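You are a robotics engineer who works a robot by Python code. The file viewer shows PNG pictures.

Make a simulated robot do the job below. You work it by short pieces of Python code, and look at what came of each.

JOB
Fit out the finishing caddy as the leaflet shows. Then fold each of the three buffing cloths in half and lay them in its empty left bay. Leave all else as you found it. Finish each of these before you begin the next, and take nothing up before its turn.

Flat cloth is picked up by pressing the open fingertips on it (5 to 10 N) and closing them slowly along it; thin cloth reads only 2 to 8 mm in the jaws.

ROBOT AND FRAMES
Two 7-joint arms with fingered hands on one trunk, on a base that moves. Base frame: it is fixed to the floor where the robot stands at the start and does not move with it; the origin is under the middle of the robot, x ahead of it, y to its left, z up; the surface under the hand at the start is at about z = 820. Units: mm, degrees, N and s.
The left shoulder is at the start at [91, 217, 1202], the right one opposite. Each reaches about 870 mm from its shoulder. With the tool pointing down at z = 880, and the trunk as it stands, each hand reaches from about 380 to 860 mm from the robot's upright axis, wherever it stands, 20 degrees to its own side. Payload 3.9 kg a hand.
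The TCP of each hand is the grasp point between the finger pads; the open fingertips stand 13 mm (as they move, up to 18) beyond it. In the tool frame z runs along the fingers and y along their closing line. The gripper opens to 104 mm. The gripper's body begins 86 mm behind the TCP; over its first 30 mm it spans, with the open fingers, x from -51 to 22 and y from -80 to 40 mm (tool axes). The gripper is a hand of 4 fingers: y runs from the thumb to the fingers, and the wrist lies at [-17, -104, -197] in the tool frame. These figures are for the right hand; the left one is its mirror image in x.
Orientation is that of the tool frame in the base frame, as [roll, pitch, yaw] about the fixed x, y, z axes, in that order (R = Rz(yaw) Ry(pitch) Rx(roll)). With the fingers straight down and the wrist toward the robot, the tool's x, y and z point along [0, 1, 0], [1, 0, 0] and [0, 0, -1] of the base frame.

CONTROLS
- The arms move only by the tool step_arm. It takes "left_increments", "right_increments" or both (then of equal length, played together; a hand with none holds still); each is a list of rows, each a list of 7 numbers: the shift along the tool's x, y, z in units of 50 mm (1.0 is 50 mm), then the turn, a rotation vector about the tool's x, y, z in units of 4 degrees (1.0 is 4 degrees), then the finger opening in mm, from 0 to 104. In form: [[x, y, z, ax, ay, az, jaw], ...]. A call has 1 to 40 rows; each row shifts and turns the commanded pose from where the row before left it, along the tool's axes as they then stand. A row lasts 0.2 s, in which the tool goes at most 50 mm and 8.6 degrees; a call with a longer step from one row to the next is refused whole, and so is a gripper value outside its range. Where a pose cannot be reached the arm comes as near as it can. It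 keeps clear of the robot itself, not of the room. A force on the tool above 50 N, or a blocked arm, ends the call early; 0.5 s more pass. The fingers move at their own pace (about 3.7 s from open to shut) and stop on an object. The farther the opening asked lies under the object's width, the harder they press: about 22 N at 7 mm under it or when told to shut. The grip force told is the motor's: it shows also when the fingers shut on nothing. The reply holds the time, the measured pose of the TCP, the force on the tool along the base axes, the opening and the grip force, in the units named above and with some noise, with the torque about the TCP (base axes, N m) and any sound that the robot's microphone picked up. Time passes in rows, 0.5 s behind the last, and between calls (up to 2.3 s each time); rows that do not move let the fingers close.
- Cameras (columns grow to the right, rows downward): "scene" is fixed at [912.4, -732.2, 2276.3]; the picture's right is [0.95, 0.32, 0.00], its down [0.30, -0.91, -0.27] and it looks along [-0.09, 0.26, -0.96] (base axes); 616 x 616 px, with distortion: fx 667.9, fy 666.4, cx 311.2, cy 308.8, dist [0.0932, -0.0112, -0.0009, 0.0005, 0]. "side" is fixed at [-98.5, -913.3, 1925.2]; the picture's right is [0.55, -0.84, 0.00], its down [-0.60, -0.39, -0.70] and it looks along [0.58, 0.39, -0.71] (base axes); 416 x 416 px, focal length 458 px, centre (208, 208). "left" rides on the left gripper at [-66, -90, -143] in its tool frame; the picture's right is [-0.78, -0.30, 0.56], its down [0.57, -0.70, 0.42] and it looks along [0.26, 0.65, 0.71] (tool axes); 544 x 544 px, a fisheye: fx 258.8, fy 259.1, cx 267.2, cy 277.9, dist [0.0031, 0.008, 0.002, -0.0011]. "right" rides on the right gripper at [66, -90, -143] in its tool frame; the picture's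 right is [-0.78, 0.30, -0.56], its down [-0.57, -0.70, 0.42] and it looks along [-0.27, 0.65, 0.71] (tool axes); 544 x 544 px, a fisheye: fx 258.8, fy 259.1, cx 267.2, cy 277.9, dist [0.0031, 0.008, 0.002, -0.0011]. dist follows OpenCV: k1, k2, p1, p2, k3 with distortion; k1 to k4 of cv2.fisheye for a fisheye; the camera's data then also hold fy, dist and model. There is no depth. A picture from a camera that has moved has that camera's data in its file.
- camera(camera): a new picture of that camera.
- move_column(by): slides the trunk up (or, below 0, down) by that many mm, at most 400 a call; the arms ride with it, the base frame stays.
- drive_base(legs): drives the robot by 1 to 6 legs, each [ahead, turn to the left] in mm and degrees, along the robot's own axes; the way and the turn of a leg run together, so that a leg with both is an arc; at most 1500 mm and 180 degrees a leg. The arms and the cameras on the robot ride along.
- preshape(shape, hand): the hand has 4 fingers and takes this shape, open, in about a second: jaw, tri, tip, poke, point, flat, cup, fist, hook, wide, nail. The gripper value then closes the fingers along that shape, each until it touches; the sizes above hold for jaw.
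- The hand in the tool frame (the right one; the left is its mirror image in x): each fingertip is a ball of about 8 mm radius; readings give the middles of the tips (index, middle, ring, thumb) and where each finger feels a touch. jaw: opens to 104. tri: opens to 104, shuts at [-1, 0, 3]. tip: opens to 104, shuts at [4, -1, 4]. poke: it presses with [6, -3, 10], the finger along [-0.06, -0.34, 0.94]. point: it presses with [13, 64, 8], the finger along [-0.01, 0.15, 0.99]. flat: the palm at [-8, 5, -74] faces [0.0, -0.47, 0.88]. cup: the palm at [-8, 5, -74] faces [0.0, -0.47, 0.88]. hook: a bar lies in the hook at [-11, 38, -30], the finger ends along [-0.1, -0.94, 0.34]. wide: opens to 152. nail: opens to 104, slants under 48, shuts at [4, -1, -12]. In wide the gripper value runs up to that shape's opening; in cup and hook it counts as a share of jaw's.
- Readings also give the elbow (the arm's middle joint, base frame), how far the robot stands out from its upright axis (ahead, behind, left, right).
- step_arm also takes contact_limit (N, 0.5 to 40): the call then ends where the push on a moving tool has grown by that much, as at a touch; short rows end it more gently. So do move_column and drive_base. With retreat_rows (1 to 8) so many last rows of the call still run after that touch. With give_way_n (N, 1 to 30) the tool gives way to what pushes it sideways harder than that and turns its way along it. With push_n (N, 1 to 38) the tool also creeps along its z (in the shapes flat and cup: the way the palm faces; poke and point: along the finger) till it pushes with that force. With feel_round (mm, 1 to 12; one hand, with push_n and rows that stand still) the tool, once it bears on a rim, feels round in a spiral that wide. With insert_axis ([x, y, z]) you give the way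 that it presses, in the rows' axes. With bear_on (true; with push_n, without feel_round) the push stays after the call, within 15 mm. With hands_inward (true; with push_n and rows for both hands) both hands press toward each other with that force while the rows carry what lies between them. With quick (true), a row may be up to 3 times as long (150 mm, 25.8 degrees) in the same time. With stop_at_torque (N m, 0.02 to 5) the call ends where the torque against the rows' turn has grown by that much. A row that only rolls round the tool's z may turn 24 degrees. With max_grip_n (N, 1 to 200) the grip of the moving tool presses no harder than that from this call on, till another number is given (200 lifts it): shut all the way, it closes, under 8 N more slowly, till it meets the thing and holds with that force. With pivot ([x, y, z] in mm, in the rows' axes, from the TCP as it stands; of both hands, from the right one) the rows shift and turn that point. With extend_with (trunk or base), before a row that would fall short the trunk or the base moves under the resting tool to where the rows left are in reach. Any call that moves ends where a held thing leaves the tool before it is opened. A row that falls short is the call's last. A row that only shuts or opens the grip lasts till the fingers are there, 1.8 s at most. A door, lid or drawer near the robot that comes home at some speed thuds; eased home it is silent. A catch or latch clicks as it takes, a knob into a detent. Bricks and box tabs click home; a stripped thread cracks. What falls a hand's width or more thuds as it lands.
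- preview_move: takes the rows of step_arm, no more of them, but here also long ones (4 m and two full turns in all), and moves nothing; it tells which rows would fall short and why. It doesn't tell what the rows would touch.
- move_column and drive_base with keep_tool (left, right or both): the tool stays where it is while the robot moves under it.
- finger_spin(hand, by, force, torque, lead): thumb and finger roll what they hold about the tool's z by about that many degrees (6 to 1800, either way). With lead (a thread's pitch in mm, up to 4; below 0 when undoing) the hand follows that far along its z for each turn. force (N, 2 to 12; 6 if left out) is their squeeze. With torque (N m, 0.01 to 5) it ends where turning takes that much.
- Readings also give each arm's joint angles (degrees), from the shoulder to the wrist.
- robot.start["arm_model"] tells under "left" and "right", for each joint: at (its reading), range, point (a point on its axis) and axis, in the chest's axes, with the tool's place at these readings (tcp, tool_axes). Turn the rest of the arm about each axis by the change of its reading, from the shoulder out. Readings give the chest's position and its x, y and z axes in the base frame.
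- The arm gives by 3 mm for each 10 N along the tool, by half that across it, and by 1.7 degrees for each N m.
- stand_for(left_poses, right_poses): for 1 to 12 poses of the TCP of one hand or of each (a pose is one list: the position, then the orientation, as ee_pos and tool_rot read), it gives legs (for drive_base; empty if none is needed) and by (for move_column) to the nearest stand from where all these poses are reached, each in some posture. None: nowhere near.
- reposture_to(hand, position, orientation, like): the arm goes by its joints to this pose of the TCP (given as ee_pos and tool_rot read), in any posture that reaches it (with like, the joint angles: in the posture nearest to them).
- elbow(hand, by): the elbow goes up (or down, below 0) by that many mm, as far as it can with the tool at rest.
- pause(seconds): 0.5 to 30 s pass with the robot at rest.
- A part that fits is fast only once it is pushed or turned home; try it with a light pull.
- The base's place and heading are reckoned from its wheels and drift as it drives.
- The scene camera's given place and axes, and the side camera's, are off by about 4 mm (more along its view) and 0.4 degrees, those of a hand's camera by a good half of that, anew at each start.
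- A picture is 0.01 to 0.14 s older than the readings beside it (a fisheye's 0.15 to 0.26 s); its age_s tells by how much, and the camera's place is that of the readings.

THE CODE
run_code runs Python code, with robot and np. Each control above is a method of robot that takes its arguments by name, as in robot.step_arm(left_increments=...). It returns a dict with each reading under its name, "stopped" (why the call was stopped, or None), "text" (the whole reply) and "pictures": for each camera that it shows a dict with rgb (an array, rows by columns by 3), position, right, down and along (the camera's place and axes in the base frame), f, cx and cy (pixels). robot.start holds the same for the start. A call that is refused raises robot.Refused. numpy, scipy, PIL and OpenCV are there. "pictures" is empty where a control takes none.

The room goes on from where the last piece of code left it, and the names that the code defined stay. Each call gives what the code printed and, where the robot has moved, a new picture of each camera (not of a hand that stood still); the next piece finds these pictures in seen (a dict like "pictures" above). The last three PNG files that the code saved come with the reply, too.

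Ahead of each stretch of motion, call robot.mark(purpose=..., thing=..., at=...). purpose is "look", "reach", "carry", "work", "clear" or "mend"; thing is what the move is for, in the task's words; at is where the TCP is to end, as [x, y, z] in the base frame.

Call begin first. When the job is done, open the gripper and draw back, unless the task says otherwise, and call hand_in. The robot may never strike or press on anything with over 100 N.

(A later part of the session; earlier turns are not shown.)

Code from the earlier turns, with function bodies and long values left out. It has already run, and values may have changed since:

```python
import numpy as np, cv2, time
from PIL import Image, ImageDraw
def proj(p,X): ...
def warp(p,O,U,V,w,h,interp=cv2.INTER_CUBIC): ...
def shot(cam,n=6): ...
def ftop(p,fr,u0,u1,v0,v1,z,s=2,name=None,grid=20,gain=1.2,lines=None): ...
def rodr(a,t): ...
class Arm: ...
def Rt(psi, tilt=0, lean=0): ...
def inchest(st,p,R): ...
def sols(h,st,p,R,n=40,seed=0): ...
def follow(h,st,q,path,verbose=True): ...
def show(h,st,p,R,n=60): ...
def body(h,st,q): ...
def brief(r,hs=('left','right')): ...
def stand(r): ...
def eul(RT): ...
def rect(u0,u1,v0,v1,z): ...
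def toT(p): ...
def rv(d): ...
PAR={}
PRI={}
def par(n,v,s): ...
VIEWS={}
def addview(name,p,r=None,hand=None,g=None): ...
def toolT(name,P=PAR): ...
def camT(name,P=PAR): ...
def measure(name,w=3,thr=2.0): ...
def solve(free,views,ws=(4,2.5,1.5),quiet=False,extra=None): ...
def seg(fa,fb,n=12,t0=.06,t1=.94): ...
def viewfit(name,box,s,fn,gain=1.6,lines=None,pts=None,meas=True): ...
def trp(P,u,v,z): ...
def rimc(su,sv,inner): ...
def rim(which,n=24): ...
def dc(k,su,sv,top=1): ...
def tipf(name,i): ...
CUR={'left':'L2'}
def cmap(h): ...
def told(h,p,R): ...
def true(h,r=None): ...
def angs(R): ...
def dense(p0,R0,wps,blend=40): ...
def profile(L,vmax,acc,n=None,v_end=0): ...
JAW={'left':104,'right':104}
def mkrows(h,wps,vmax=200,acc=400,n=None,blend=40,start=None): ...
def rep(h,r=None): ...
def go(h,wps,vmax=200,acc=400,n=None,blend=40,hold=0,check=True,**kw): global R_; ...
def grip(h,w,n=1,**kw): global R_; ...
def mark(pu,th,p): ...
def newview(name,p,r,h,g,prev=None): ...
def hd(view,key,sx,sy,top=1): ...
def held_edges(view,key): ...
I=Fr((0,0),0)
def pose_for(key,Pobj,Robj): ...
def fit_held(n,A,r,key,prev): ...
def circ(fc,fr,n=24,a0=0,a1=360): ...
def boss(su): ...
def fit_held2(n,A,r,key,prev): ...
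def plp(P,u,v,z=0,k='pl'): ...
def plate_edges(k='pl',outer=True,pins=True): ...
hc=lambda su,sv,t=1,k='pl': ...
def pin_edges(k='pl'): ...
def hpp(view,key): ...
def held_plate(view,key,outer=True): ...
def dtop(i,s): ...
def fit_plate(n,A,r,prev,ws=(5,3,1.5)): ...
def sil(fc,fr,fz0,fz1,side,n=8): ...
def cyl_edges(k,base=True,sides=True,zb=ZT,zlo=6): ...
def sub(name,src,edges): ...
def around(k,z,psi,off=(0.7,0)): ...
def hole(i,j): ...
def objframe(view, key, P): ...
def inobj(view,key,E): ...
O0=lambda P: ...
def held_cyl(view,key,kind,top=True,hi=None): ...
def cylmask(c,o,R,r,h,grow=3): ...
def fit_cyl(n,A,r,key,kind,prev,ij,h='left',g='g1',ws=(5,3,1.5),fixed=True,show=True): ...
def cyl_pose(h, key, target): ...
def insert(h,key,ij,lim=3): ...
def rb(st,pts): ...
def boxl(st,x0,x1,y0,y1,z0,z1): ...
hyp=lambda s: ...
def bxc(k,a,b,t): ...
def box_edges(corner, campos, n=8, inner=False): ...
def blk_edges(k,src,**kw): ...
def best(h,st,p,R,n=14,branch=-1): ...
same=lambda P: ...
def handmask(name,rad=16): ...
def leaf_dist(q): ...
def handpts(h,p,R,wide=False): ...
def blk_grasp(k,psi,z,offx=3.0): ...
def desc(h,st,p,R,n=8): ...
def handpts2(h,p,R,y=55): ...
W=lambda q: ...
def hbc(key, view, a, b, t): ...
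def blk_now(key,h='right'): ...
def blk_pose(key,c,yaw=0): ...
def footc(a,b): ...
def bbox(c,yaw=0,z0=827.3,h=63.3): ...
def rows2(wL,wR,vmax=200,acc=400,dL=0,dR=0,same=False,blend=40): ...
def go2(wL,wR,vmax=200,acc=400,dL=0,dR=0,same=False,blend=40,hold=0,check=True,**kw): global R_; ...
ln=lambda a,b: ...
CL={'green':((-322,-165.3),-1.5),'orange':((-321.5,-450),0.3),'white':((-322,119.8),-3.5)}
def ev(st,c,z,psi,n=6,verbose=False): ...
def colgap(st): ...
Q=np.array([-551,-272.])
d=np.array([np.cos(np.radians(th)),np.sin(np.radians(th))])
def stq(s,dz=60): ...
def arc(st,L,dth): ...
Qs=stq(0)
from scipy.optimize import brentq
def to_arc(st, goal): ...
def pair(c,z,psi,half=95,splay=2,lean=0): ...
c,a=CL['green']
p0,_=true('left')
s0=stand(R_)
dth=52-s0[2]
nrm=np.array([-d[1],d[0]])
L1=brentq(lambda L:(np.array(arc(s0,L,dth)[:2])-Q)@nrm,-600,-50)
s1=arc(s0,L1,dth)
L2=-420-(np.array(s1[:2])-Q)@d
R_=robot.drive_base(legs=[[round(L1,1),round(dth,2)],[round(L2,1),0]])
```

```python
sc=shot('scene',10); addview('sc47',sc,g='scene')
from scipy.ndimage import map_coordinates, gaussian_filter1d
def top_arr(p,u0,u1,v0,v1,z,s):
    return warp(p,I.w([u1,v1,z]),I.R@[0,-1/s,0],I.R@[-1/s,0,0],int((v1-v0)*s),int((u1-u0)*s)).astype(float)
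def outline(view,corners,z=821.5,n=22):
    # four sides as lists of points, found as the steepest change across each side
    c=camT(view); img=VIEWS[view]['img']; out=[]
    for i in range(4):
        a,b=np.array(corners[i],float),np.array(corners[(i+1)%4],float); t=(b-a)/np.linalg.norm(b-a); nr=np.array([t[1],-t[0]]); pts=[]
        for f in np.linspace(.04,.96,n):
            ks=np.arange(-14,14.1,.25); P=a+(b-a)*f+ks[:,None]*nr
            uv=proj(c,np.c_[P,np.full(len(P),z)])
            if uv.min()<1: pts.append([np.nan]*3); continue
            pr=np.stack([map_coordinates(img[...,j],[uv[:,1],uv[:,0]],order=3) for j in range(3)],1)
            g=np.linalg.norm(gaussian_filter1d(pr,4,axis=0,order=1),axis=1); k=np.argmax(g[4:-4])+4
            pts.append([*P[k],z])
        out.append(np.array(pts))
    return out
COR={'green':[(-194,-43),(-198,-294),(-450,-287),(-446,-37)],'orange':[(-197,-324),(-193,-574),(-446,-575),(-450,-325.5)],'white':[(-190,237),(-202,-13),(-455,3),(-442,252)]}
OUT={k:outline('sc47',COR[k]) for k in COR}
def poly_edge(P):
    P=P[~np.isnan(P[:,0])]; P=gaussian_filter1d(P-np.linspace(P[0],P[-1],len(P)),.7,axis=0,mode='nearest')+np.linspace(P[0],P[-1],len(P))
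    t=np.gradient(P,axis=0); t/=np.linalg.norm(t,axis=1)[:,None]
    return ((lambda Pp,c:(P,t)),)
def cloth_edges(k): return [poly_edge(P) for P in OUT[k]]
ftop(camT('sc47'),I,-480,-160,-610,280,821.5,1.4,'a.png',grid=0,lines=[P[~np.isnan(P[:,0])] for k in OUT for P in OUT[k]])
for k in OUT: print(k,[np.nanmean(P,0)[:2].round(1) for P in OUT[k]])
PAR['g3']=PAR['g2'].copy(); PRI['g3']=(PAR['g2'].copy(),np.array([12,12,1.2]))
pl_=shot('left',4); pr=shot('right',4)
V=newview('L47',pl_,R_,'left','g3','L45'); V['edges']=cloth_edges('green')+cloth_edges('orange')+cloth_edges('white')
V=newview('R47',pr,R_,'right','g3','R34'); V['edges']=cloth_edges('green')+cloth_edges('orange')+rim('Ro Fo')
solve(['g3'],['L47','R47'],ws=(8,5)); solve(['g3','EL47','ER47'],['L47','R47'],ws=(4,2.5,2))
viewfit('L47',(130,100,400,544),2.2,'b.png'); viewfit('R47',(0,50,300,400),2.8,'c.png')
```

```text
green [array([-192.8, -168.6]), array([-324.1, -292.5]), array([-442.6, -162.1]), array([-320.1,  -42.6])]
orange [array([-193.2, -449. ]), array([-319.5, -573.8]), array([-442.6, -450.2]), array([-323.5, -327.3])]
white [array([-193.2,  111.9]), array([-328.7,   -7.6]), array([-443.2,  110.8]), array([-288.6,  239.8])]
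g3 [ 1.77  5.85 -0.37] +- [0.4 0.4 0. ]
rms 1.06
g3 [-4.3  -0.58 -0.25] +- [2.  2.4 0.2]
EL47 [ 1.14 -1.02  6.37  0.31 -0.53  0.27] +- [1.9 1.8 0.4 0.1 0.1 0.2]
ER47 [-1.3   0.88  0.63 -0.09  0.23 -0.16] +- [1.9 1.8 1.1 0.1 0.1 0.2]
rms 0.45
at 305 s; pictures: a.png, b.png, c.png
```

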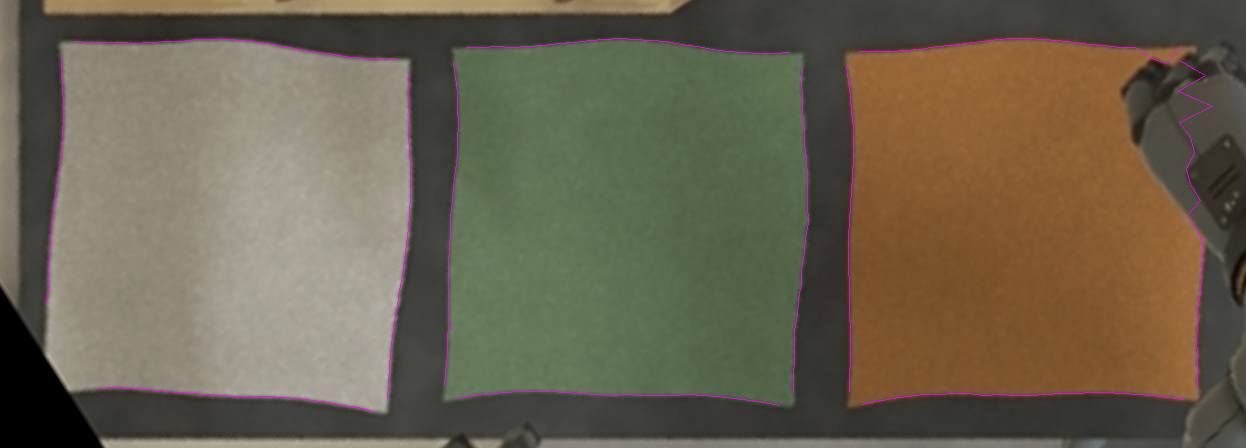

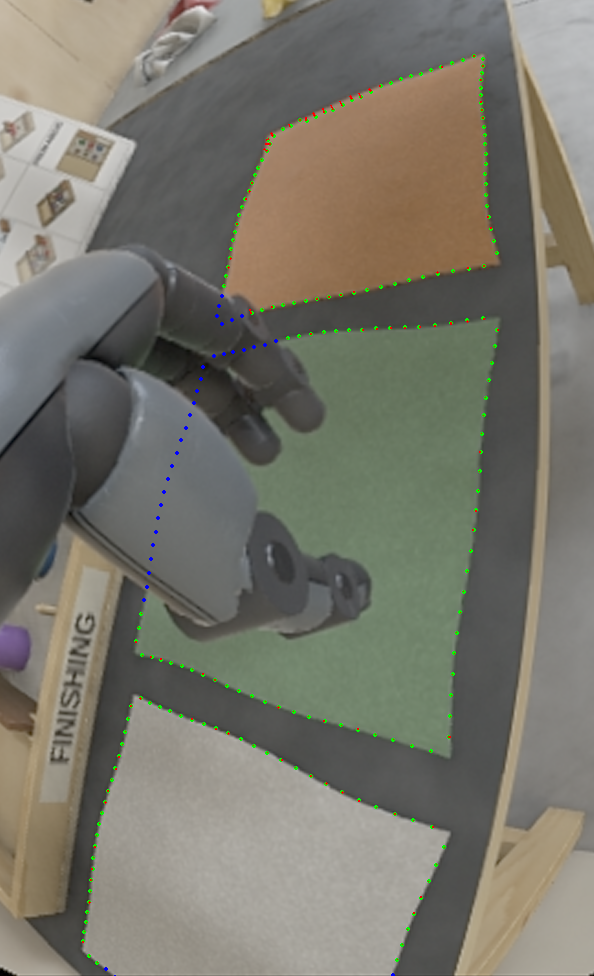

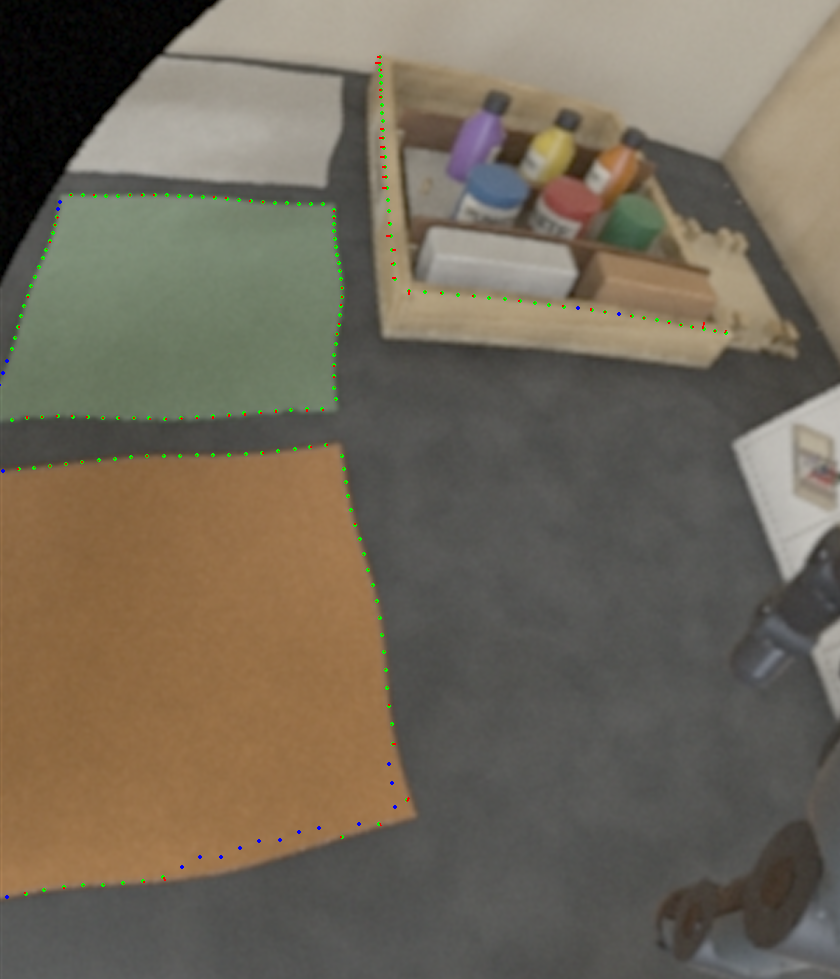

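```python
o46=outline('sc46',COR['orange']); OUT['orange'][0]=o46[0]; OUT['orange'][1]=o46[1][:19]
CL['green']=((-318.3,-167.0),-1.5)
CUR['left']='L47'; CUR['right']='R47'
c,a=CL['green']; (pL,RL),(pR,RR)=pair(c,862,90+a)
wL=[((-425,-160,935),Rt(40),44,120),(pL,RL,44)]
wR=[((-205,-270,965),Rt(80),44,120),(pR,RR,44)]
(qL,_),(qR,_)=pair(c,830,90+a)
a_,b_=rows2(wL+[(qL,RL,44)],wR+[(qR,RR,44)],vmax=230,same=True); print(len(a_),robot.preview_move(left_increments=a_,right_increments=b_)['text'])
```

```text
23 every row is in reach
left fingertips at the last pose, as now bent (base frame): [[485.0, 58.0, 821.0], [465.0, 64.0, 820.0], [435.0, 35.0, 878.0], [458.0, 2.0, 822.0]]
right fingertips at the last pose, as now bent (base frame): [[652.0, 15.0, 827.0], [662.0, -30.0, 876.0], [680.0, -38.0, 884.0], [641.0, -60.0, 828.0]]
at 305 s; pictures: scene, side
```

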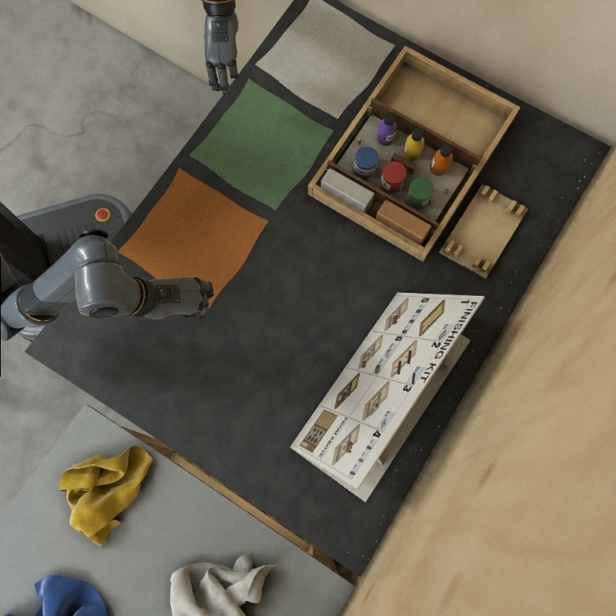

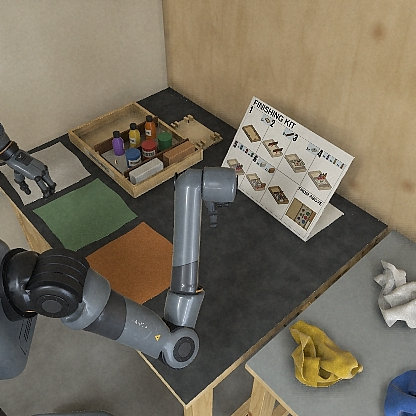

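```python
R_=robot.preshape(shape='tri',hand='right'); JAW['right']=104
go2(wL,wR,vmax=230,same=True)
print(R_['left_fingertips'],R_['right_fingertips'])
```

```text
22 rows
t 310.8 left T [-412.7 -163.8  862. ] ang [88.36 -2.12 -0.12] F [ 0.2 -0.9  0.5] M [0.07 0.06 0.03] w 43.7 gf 0.0 | stopped: None
    q [56.8, 13.0, -75.4, 75.4, 23.5, -91.8, 112.9] elbow [-780. -211. 1095.] chest z 1244.9
    >> left joints allow a turn about the tool's z of: [100.0, -50.0]
    >> right joints allow a turn about the tool's z of: [20.0, -30.0]
t 310.8 right T [-223.1 -169.5  861.6] ang [88.34  1.93  0.19] F [ 0.2  0.3 -0.3] M [0.   0.03 0.03] w 44.0 gf 0.1 | stopped: None
    q [40.5, 23.7, -19.6, 63.1, 49.4, -61.7, -22.6] elbow [-395. -563. 1064.] chest z 1244.9
    >> left joints allow a turn about the tool's z of: [100.0, -50.0]
    >> right joints allow a turn about the tool's z of: [20.0, -30.0]
[[-8.8, 29.8, 4.9], [11.2, 30.2, 4.1], [29.7, -6.8, -54.4], [0.8, -31.2, 2.5]] [[8.2, 29.4, 3.7], [-11.7, 29.5, 4.2], [-29.7, -7.0, -54.3], [0.1, -31.1, 2.1]]
at 311 s; pictures: scene, right, left, side
```

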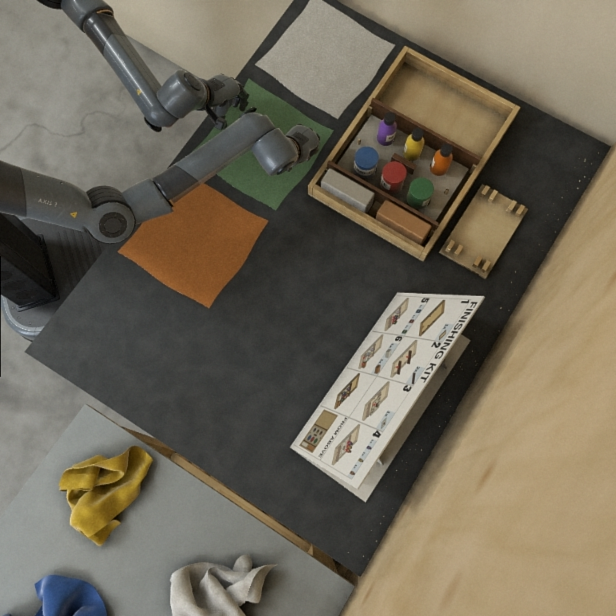

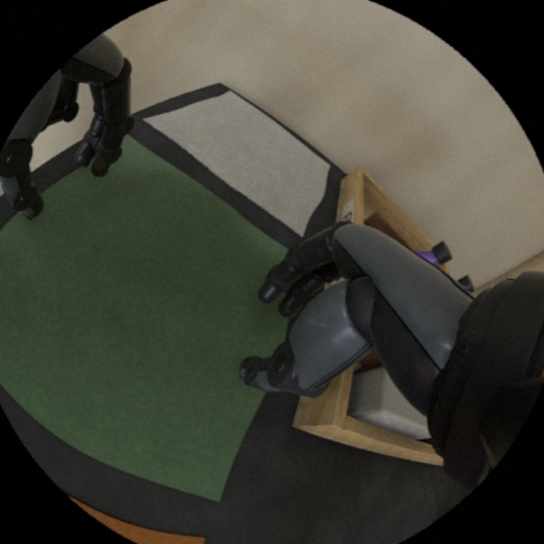

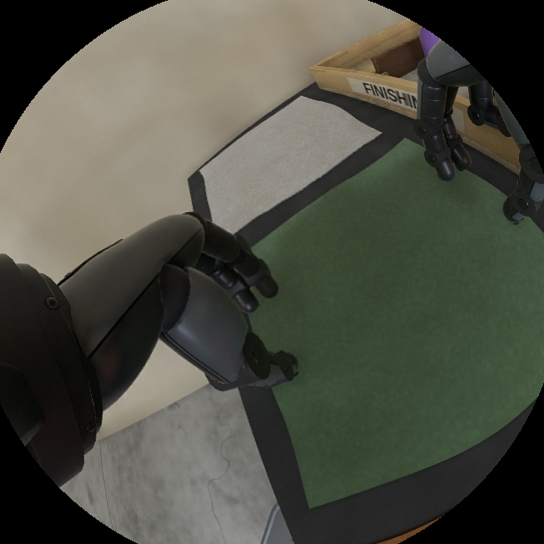

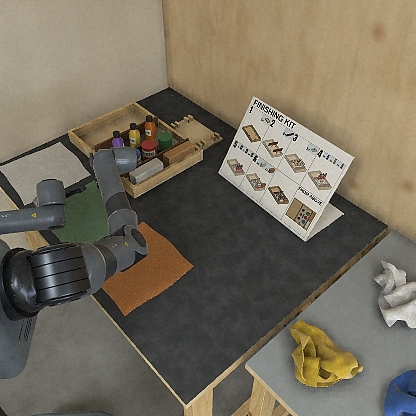

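```python
def othermask(name,oname):
    V=VIEWS[name]; c=camT(name); tp,tR=toolT(oname); m=V['mask'].astype(np.uint8); mm=-1 if VIEWS[oname]['hand']=='left' else 1
    P=np.array([[x*mm,y,z] for x in(-24,22) for y in(-48,46) for z in(14,)]+[[x*mm,y,z] for x in(-50,28) for y in(-62,62) for z in(-45,-90)])
    uv=proj(c,tp+P@tR.T); cv2.fillConvexPoly(m,cv2.convexHull(uv.astype(np.int32)),1); V['mask']=m.astype(bool)
def hoverfit(n,g,k,prevL,prevR,others=(),ws=(7,4,2.5,2),extra=lambda:[]):
    a,b='L%d'%n,'R%d'%n
    pl_=shot('left',4); pr=shot('right',4)
    newview(a,pl_,R_,'left',g,prevL); newview(b,pr,R_,'right',g,prevR)
    for x in (a,b): VIEWS[x]['edges']=sum([cloth_edges(j) for j in (k,)+tuple(others)],[])+extra()
    othermask(a,b); othermask(b,a)
    solve([g,'E'+a,'E'+b],[a,b],ws=ws); CUR['left']=a; CUR['right']=b
    for h in ('left','right'): print(h,true(h)[0].round(1),angs(true(h)[1]).round(2))
    im=Image.new('RGB',(1400,700)); im.paste(viewfit(a,(0,0,544,544),1.28,None),(0,0)); im.paste(viewfit(b,(0,0,544,544),1.28,None),(700,0)); im.save('a.png')
PRI['g3']=(PAR['g3'].copy(),np.array([2,2,.2]))
hoverfit(48,'g3','green','L47','R47',others=('white',))
```

```text
g3 [-2.9   1.28 -0.15] +- [1.4 1.5 0.1]
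EL48 [ 3.52  2.3   2.91 -0.3  -0.01  0.38] +- [1.4 1.4 0.3 0.1 0.1 0.1]
ER48 [-1.32  0.62 -3.11 -0.35  0.17 -0.25] +- [1.4 1.5 0.3 0.1 0.1 0.1]
rms 0.41
left [-409.6 -157.9  858.5] [88.59 -1.61  0.5 ]
right [-222.4 -166.9  857.9] [88.34  1.86  0.45]
at 311 s; pictures: a.png
```

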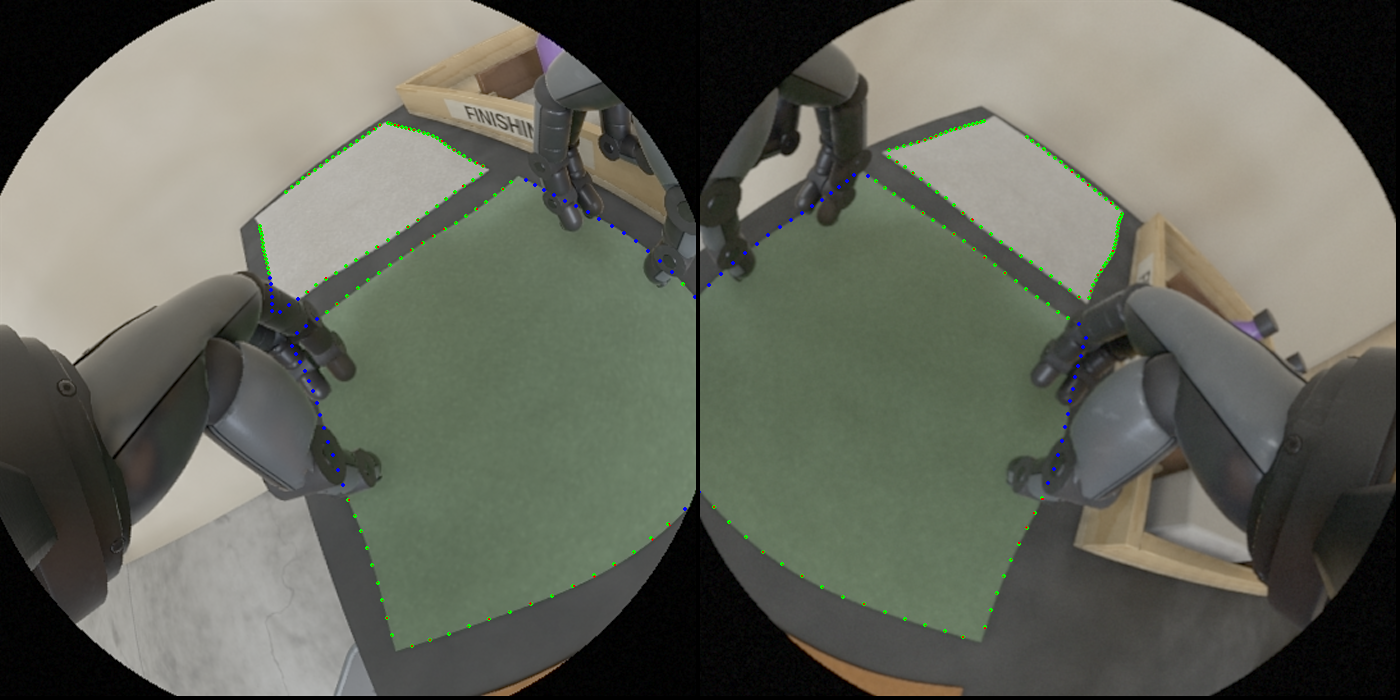

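```python
def still(n,jl,jr=None,**kw):
    global R_
    jl=[jl]*n if np.isscalar(jl) else list(jl); jr=jl if jr is None else ([jr]*n if np.isscalar(jr) else list(jr))
    R_=robot.step_arm(left_increments=[[0]*6+[float(j)] for j in jl],right_increments=[[0]*6+[float(j)] for j in jr],**kw)
    JAW['left']=jl[-1]; JAW['right']=jr[-1]; rep('left'); rep('right'); print(R_['left_fingertips'],R_['right_fingertips']); return R_
c,a=CL['green']; cc=np.array(c)+rv([0,0,90+a])[:2,0]*0.7
(qL,RL),(qR,RR)=pair(cc,837,90+a,splay=1.5)
go2([(qL,RL,44)],[(qR,RR,44)],vmax=50,acc=200,same=True)
still(6,44,push_n=7)
```

```text
4 rows
t 312.0 left T [-413.6 -164.4  837. ] ang [88.49 -1.21  0.1 ] F [ 0.5 -0.7  0.5] M [0.04 0.08 0.04] w 43.7 gf 0.1 | stopped: None
    q [55.2, 11.8, -77.1, 73.5, 22.0, -90.4, 114.0] elbow [-781. -218. 1086.] chest z 1244.9
    >> left joints allow a turn about the tool's z of: [90.0, -40.0]
    >> right joints allow a turn about the tool's z of: [20.0, -20.0]
t 312.0 right T [-223.5 -168.5  836.4] ang [88.84  1.67 -0.25] F [ 0.8  0.6 -0.4] M [-0.06  0.1   0.05] w 44.0 gf 0.1 | stopped: None
    q [39.7, 22.9, -19.8, 60.9, 50.1, -58.8, -25.3] elbow [-399. -564. 1060.] chest z 1244.9
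    >> left joints allow a turn about the tool's z of: [90.0, -40.0]
    >> right joints allow a turn about the tool's z of: [20.0, -20.0]
t 313.3 left T [-413.4 -164.1  833.7] ang [88.49 -1.31 -0.2 ] F [-0.  -0.2  7.2] M [0.13 0.11 0.04] w 44.0 gf 0.0 | stopped: None
    q [55.1, 11.3, -77.4, 72.3, 21.6, -89.7, 114.1] elbow [-779. -220. 1085.] chest z 1244.8
    >> left_mean force: [-0.25, -0.13, 4.56]
    >> right_mean force: [1.85, -0.08, 4.87]
    >> left joints allow a turn about the tool's z of: [90.0, -40.0]
    >> right joints allow a turn about the tool's z of: [20.0, -20.0]
t 313.3 right T [-224.  -168.2  835.9] ang [88.74  1.36 -0.45] F [ 1.9 -0.   7.6] M [-0.09 -0.02 -0.04] w 42.9 gf 0.0 | stopped: None
    q [39.9, 22.6, -20.0, 60.3, 49.9, -58.2, -25.4] elbow [-401. -563. 1060.] chest z 1244.8
    >> left_mean force: [-0.25, -0.13, 4.56]
    >> right_mean force: [1.85, -0.08, 4.87]
    >> left joints allow a turn about the tool's z of: [90.0, -40.0]
    >> right joints allow a turn about the tool's z of: [20.0, -20.0]
[[-8.8, 29.8, 4.9], [11.2, 30.2, 4.1], [29.7, -6.8, -54.4], [0.8, -31.2, 2.5]] [[8.2, 29.4, 3.7], [-11.2, 29.3, 3.4], [-29.7, -7.0, -54.3], [0.6, -30.3, 3.4]]
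at 313 s; pictures: scene, right, left, side
```

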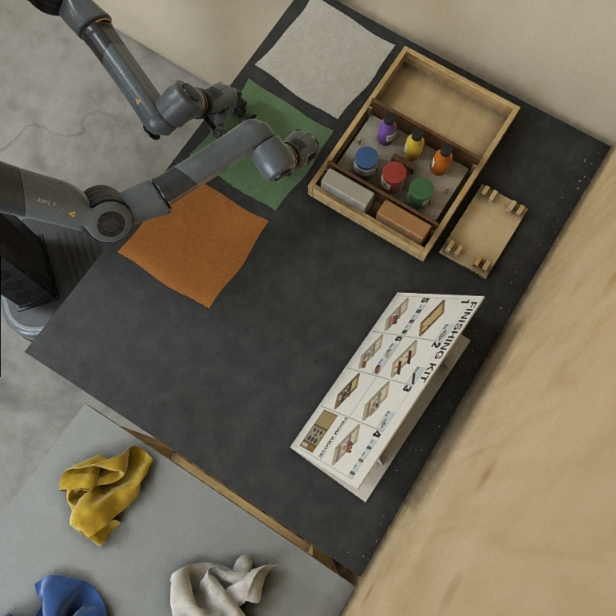

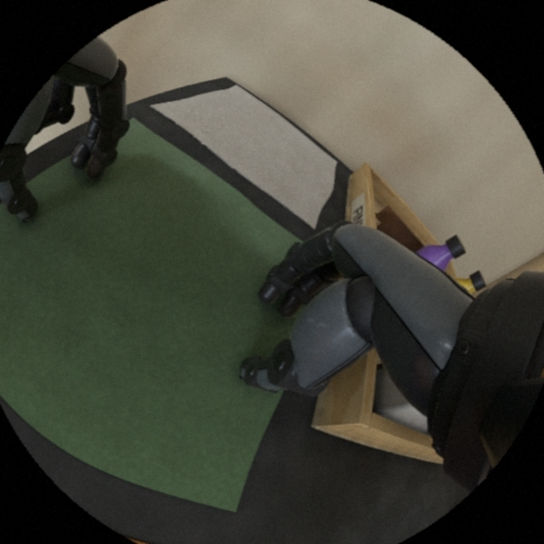

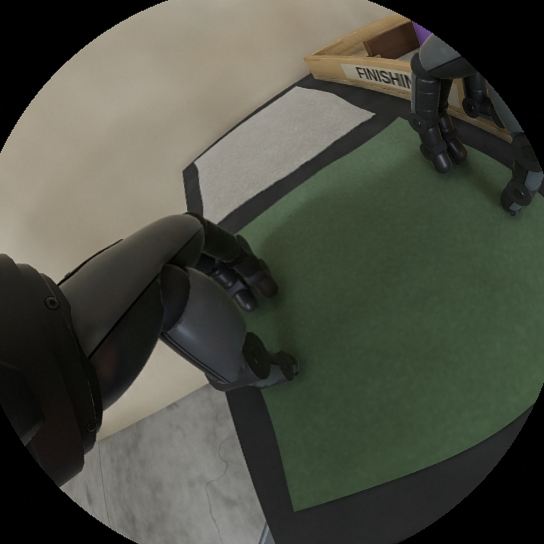

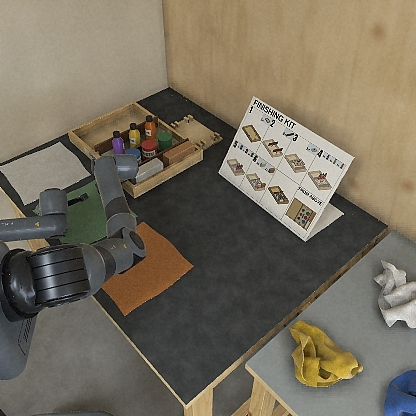

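```python
mark('work','green cloth',true('left')[0])
still(0,[40,36,32,28,24,20,16,12,8,4,0,0,0],push_n=7,max_grip_n=200)
```

```text
t 318.5 left T [-413.2 -163.6  832. ] ang [88.49 -1.51 -0.2 ] F [0.6 0.4 7.3] M [ 0.13  0.02 -0.02] w 9.2 gf 22.3 | stopped: None
    q [54.9, 11.2, -77.4, 72.2, 21.4, -89.4, 114.2] elbow [-780. -221. 1085.] chest z 1245.0
    >> left_mean force: [0.9, 0.39, 6.64]
    >> right_mean force: [1.66, 2.59, 6.67]
    >> left joints allow a turn about the tool's z of: [90.0, -40.0]
    >> right joints allow a turn about the tool's z of: [20.0, -20.0]
t 318.5 right T [-224.9 -165.4  834.1] ang [88.84  1.57 -0.85] F [1.2 4.9 7.4] M [0.09 0.09 0.  ] w 6.7 gf 21.9 | stopped: None
    q [39.9, 22.4, -19.9, 59.9, 50.3, -57.6, -25.9] elbow [-401. -562. 1060.] chest z 1245.0
    >> left_mean force: [0.9, 0.39, 6.64]
    >> right_mean force: [1.66, 2.59, 6.67]
    >> left joints allow a turn about the tool's z of: [90.0, -40.0]
    >> right joints allow a turn about the tool's z of: [20.0, -20.0]
[[-7.9, 13.2, 3.0], [10.6, 10.2, 2.2], [30.3, -4.3, -64.6], [-1.2, -2.7, -0.1]] [[8.1, 12.2, 2.8], [-11.2, 8.1, 2.5], [-30.0, -5.2, -63.9], [0.8, -1.9, -0.3]]
at 319 s; pictures: scene, right, left, side
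```

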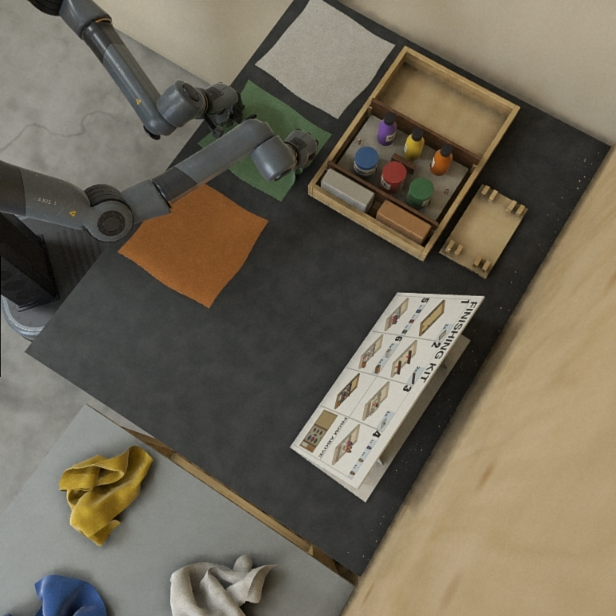

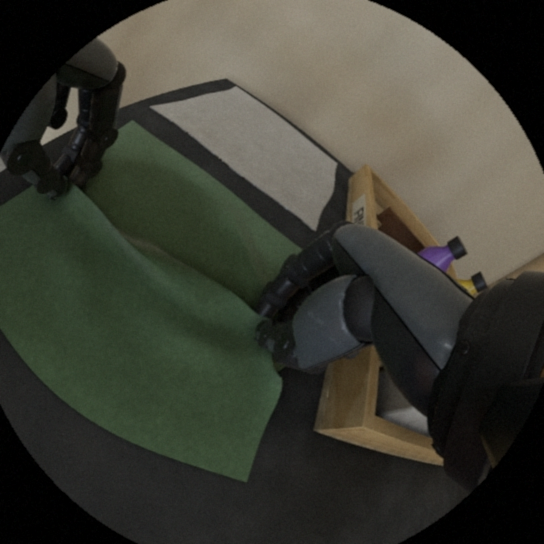

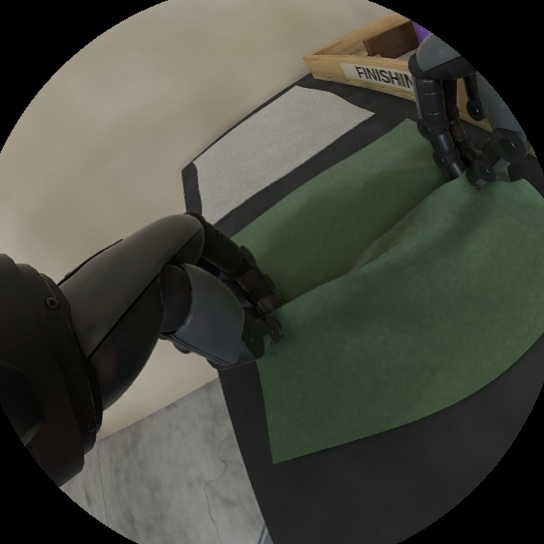

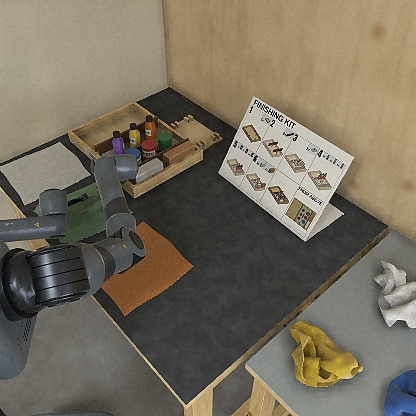

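```python
pl_=shot('left',4); pr=shot('right',4); sc=shot('scene',6)
newview('L49',pl_,R_,'left','g3','L48'); newview('R49',pr,R_,'right','g3','R48'); addview('sc49',sc,g='scene')
ln=[P[~np.isnan(P[:,0])] for P in OUT['green']]
ims=[ftop(camT(v_),I,-470,-170,-320,-10,821.5,2,None,grid=20,lines=ln,gain=1.8) for v_ in('L49','R49','sc49')]
im=Image.new('RGB',(1240,600)); im.paste(ims[0],(0,0)); im.paste(ims[1],(620,0)); im.save('a.png'); ims[2].save('b.png')
viewfit('R49',(0,100,330,420),3,'c.png',gain=2.2,meas=False)
```

```text
at 319 s; pictures: a.png, b.png, c.png
```

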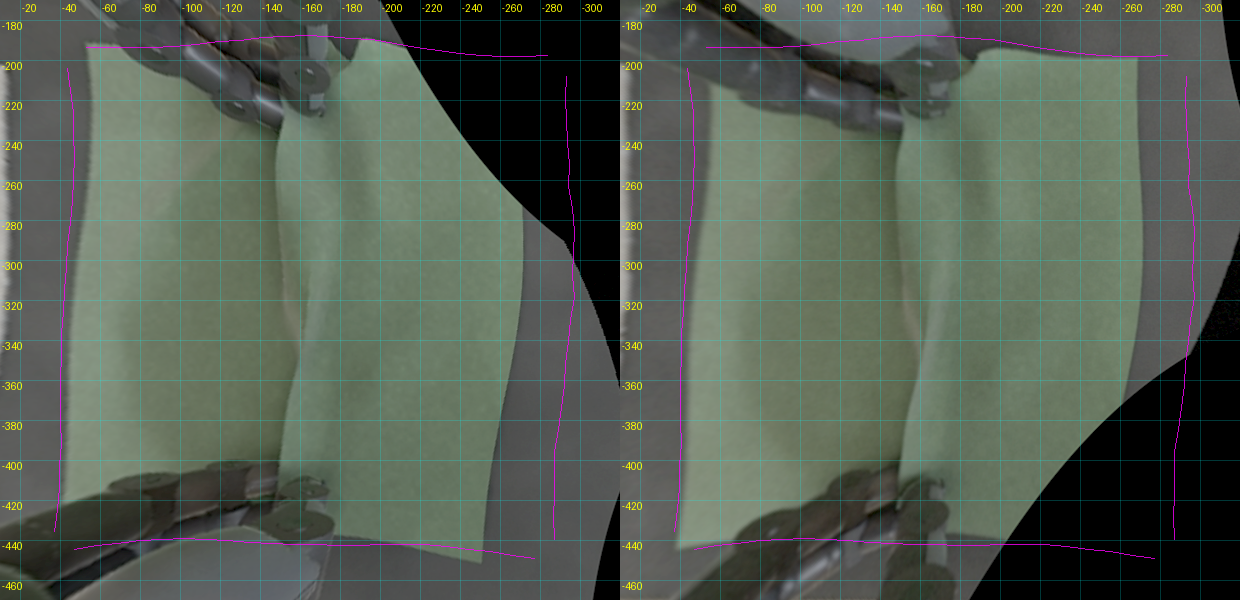

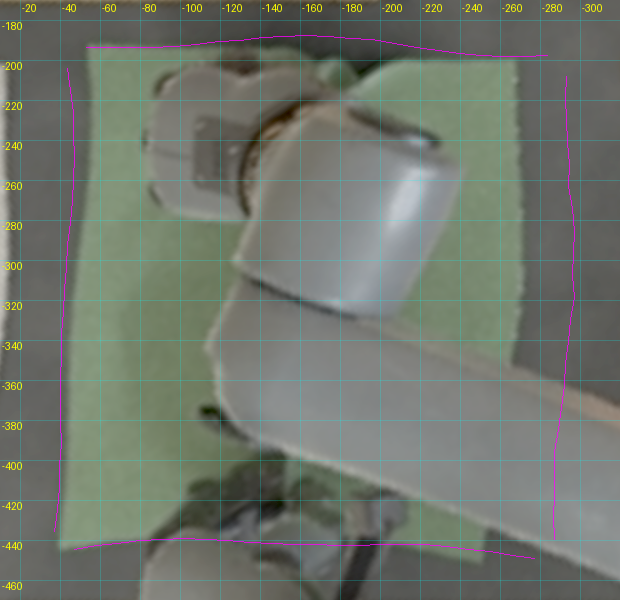

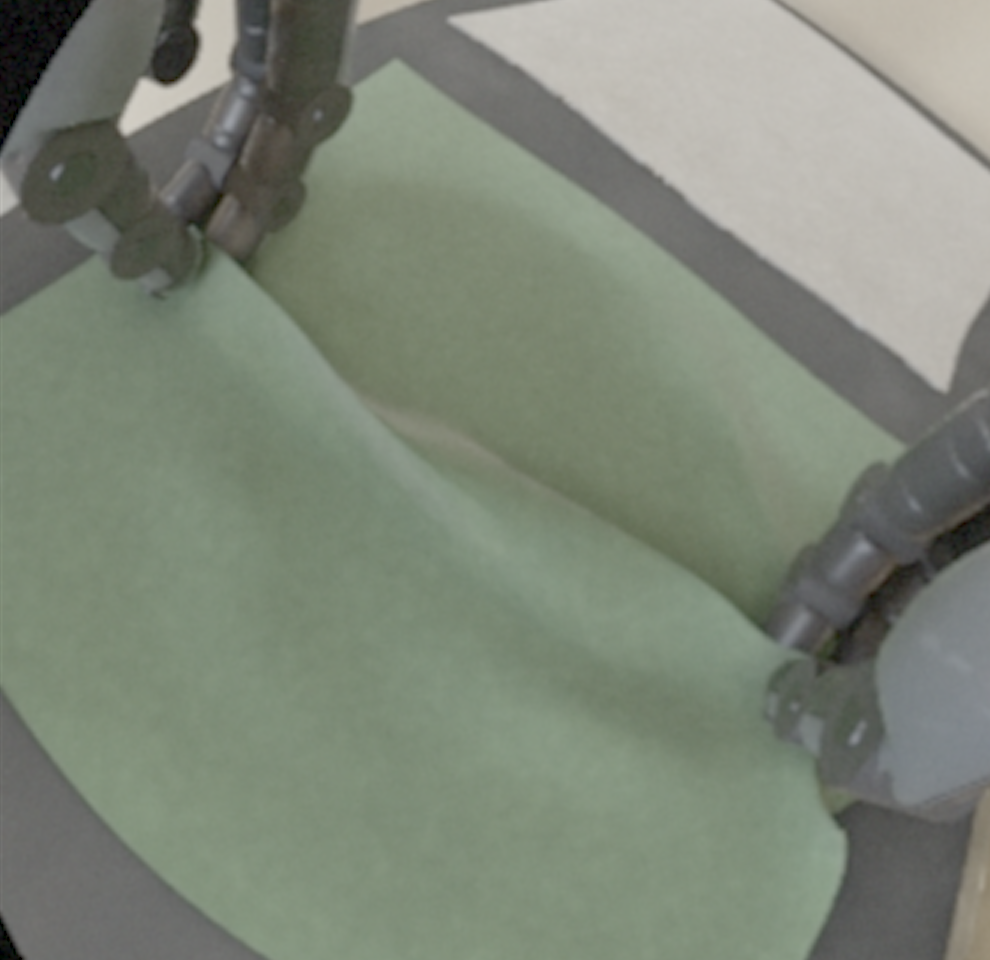

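```python
CUR['left']='L49'; CUR['right']='R49'
p0,R0=true('left')
mark('mend','green cloth',p0+[0,18,0])
R1=Rt(88.5,-1.5,0)
go('left',[(p0+[0,1,7],R1,26,3),(p0+[0,18,7],R1,26,3),(p0+[0,18,4],R1,26)],vmax=30,acc=150,hold=1)
print(R_['left_fingertips']); rep('right')
def edgeview(n,g,k,box,pl,prv,z=821.5,s=2):
    pl_=shot('left',4); pr=shot('right',4)
    newview('L%d'%n,pl_,R_,'left',g,pl); newview('R%d'%n,pr,R_,'right',g,prv)
    ln=[P[~np.isnan(P[:,0])] for P in OUT[k]]
    for h in('left','right'):
        tp,tR=true(h); T_=tp+np.array(R_[h+'_fingertips'])[[0,1,3]]@tR.T; print(h,'tips',T_.round(1).tolist())
        ln+=[[t+[3*np.cos(a),3*np.sin(a),0] for a in np.linspace(0,6.3,9)] for t in T_]
    ims=[ftop(camT(v_),I,*box,z,s,None,grid=20,lines=ln,gain=1.8) for v_ in('L%d'%n,'R%d'%n)]
    im=Image.new('RGB',(2*ims[0].width,ims[0].height)); im.paste(ims[0],(0,0)); im.paste(ims[1],(ims[0].width,0)); im.save('a.png')
edgeview(50,'g3','green',(-470,-170,-320,-10),'L49','R49')
```

```text
7 rows
t 320.2 left T [-413.8 -146.5  833.6] ang [88.59 -1.31  0.1 ] F [-0.5 -1.7  3.1] M [0.08 0.06 0.06] w 26.6 gf 0.1 | stopped: None
    q [55.3, 12.1, -76.4, 71.0, 22.0, -88.1, 112.4] elbow [-781. -218. 1087.] chest z 1245.0
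    >> left joints allow a turn about the tool's z of: [90.0, -40.0]
[[-8.4, 21.5, 4.3], [10.7, 20.4, 4.0], [30.5, -6.9, -55.2], [0.0, -22.4, 2.7]]
t 320.2 right T [-224.9 -165.4  834.1] ang [88.84  1.57 -0.85] F [0.5 4.9 7.3] M [0.08 0.09 0.01] w 6.3 gf 22.1 | stopped: None
    q [39.9, 22.4, -19.8, 59.9, 50.4, -57.6, -26.0] elbow [-401. -562. 1060.] chest z 1245.0
    >> left joints allow a turn about the tool's z of: [90.0, -40.0]
left tips [[-404.8, -125.2, 829.5], [-423.9, -125.8, 829.3], [-414.3, -168.9, 830.9]]
right tips [[-232.8, -153.0, 831.7], [-213.6, -157.5, 831.4], [-225.7, -167.3, 834.4]]
at 320 s; pictures: scene, left, side, a.png
```

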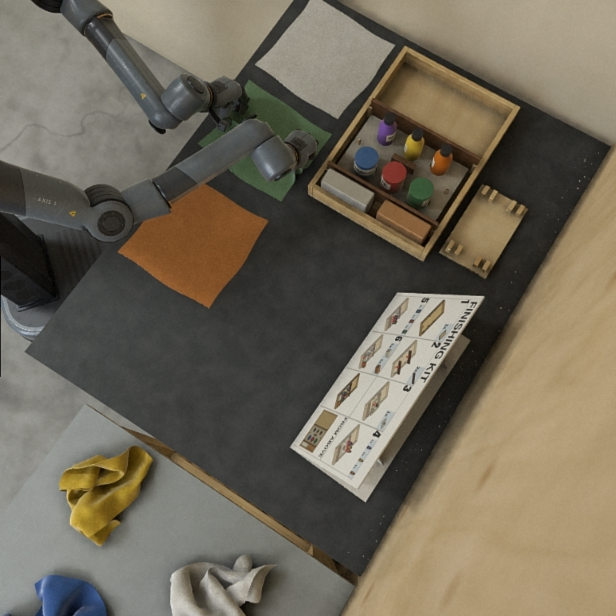

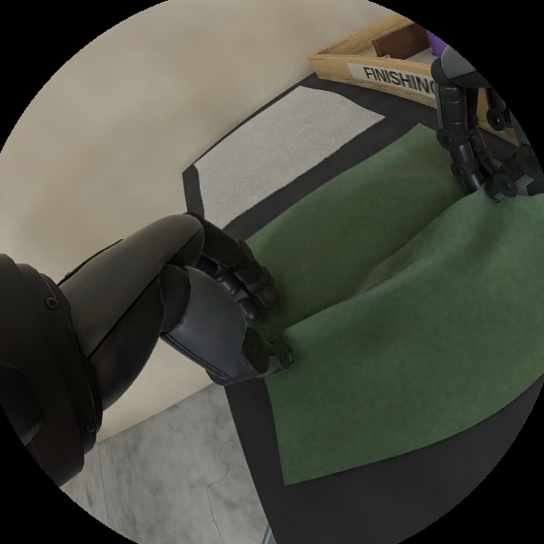

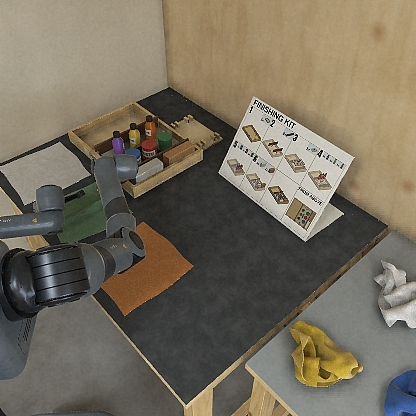

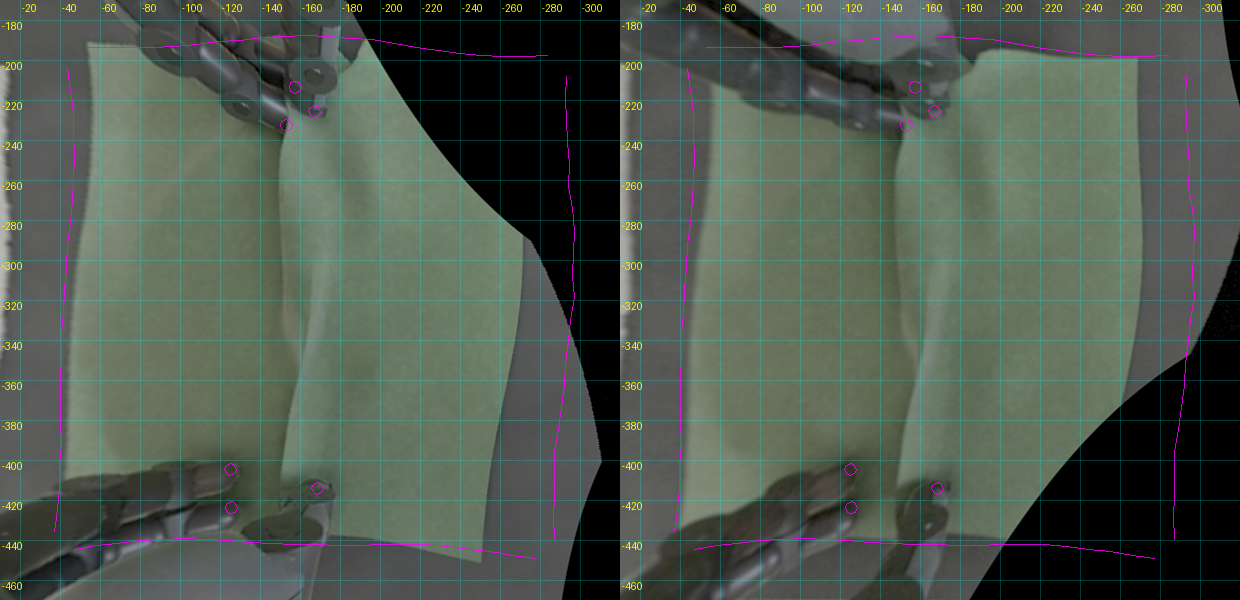

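```python
R_=robot.step_arm(left_increments=[[0]*6+[j] for j in (26,26,26,22,18,14,10,6,0,0,0)],push_n=7); JAW['left']=0
rep('left'); rep('right'); print(R_['left_fingertips'])
edgeview(51,'g3','green',(-470,-170,-320,-10),'L49','R49')
```

```text
t 323.4 left T [-413.  -144.5  832.6] ang [88.49 -1.61 -0.3 ] F [1.3 3.9 7.2] M [ 0.14  0.07 -0.01] w 7.0 gf 21.8 | stopped: None
    q [55.2, 12.0, -76.5, 70.5, 21.5, -87.6, 112.6] elbow [-781. -218. 1087.] chest z 1244.9
    >> left_mean force: [0.83, 0.98, 6.41]
    >> right_mean force: [1.51, 3.86, 7.38]
    >> left joints allow a turn about the tool's z of: [90.0, -40.0]
t 323.4 right T [-224.9 -165.6  834.2] ang [88.84  1.57 -0.85] F [0.3 3.6 8. ] M [0.1  0.06 0.02] w 5.5 gf 21.8 | stopped: None
    q [39.9, 22.5, -19.9, 59.9, 50.3, -57.7, -26.0] elbow [-401. -562. 1060.] chest z 1244.9
    >> left_mean force: [0.83, 0.98, 6.41]
    >> right_mean force: [1.51, 3.86, 7.38]
    >> left joints allow a turn about the tool's z of: [90.0, -40.0]
[[-7.8, 12.5, 3.4], [11.1, 10.3, 2.5], [30.1, -4.7, -64.3], [-0.6, -4.6, 0.9]]
left tips [[-404.8, -132.2, 829.5], [-423.8, -133.9, 829.8], [-412.5, -149.1, 831.7]]
right tips [[-233.0, -154.6, 831.6], [-213.9, -157.8, 831.1], [-225.7, -167.5, 834.5]]
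at 323 s; pictures: scene, left, side, a.png
```

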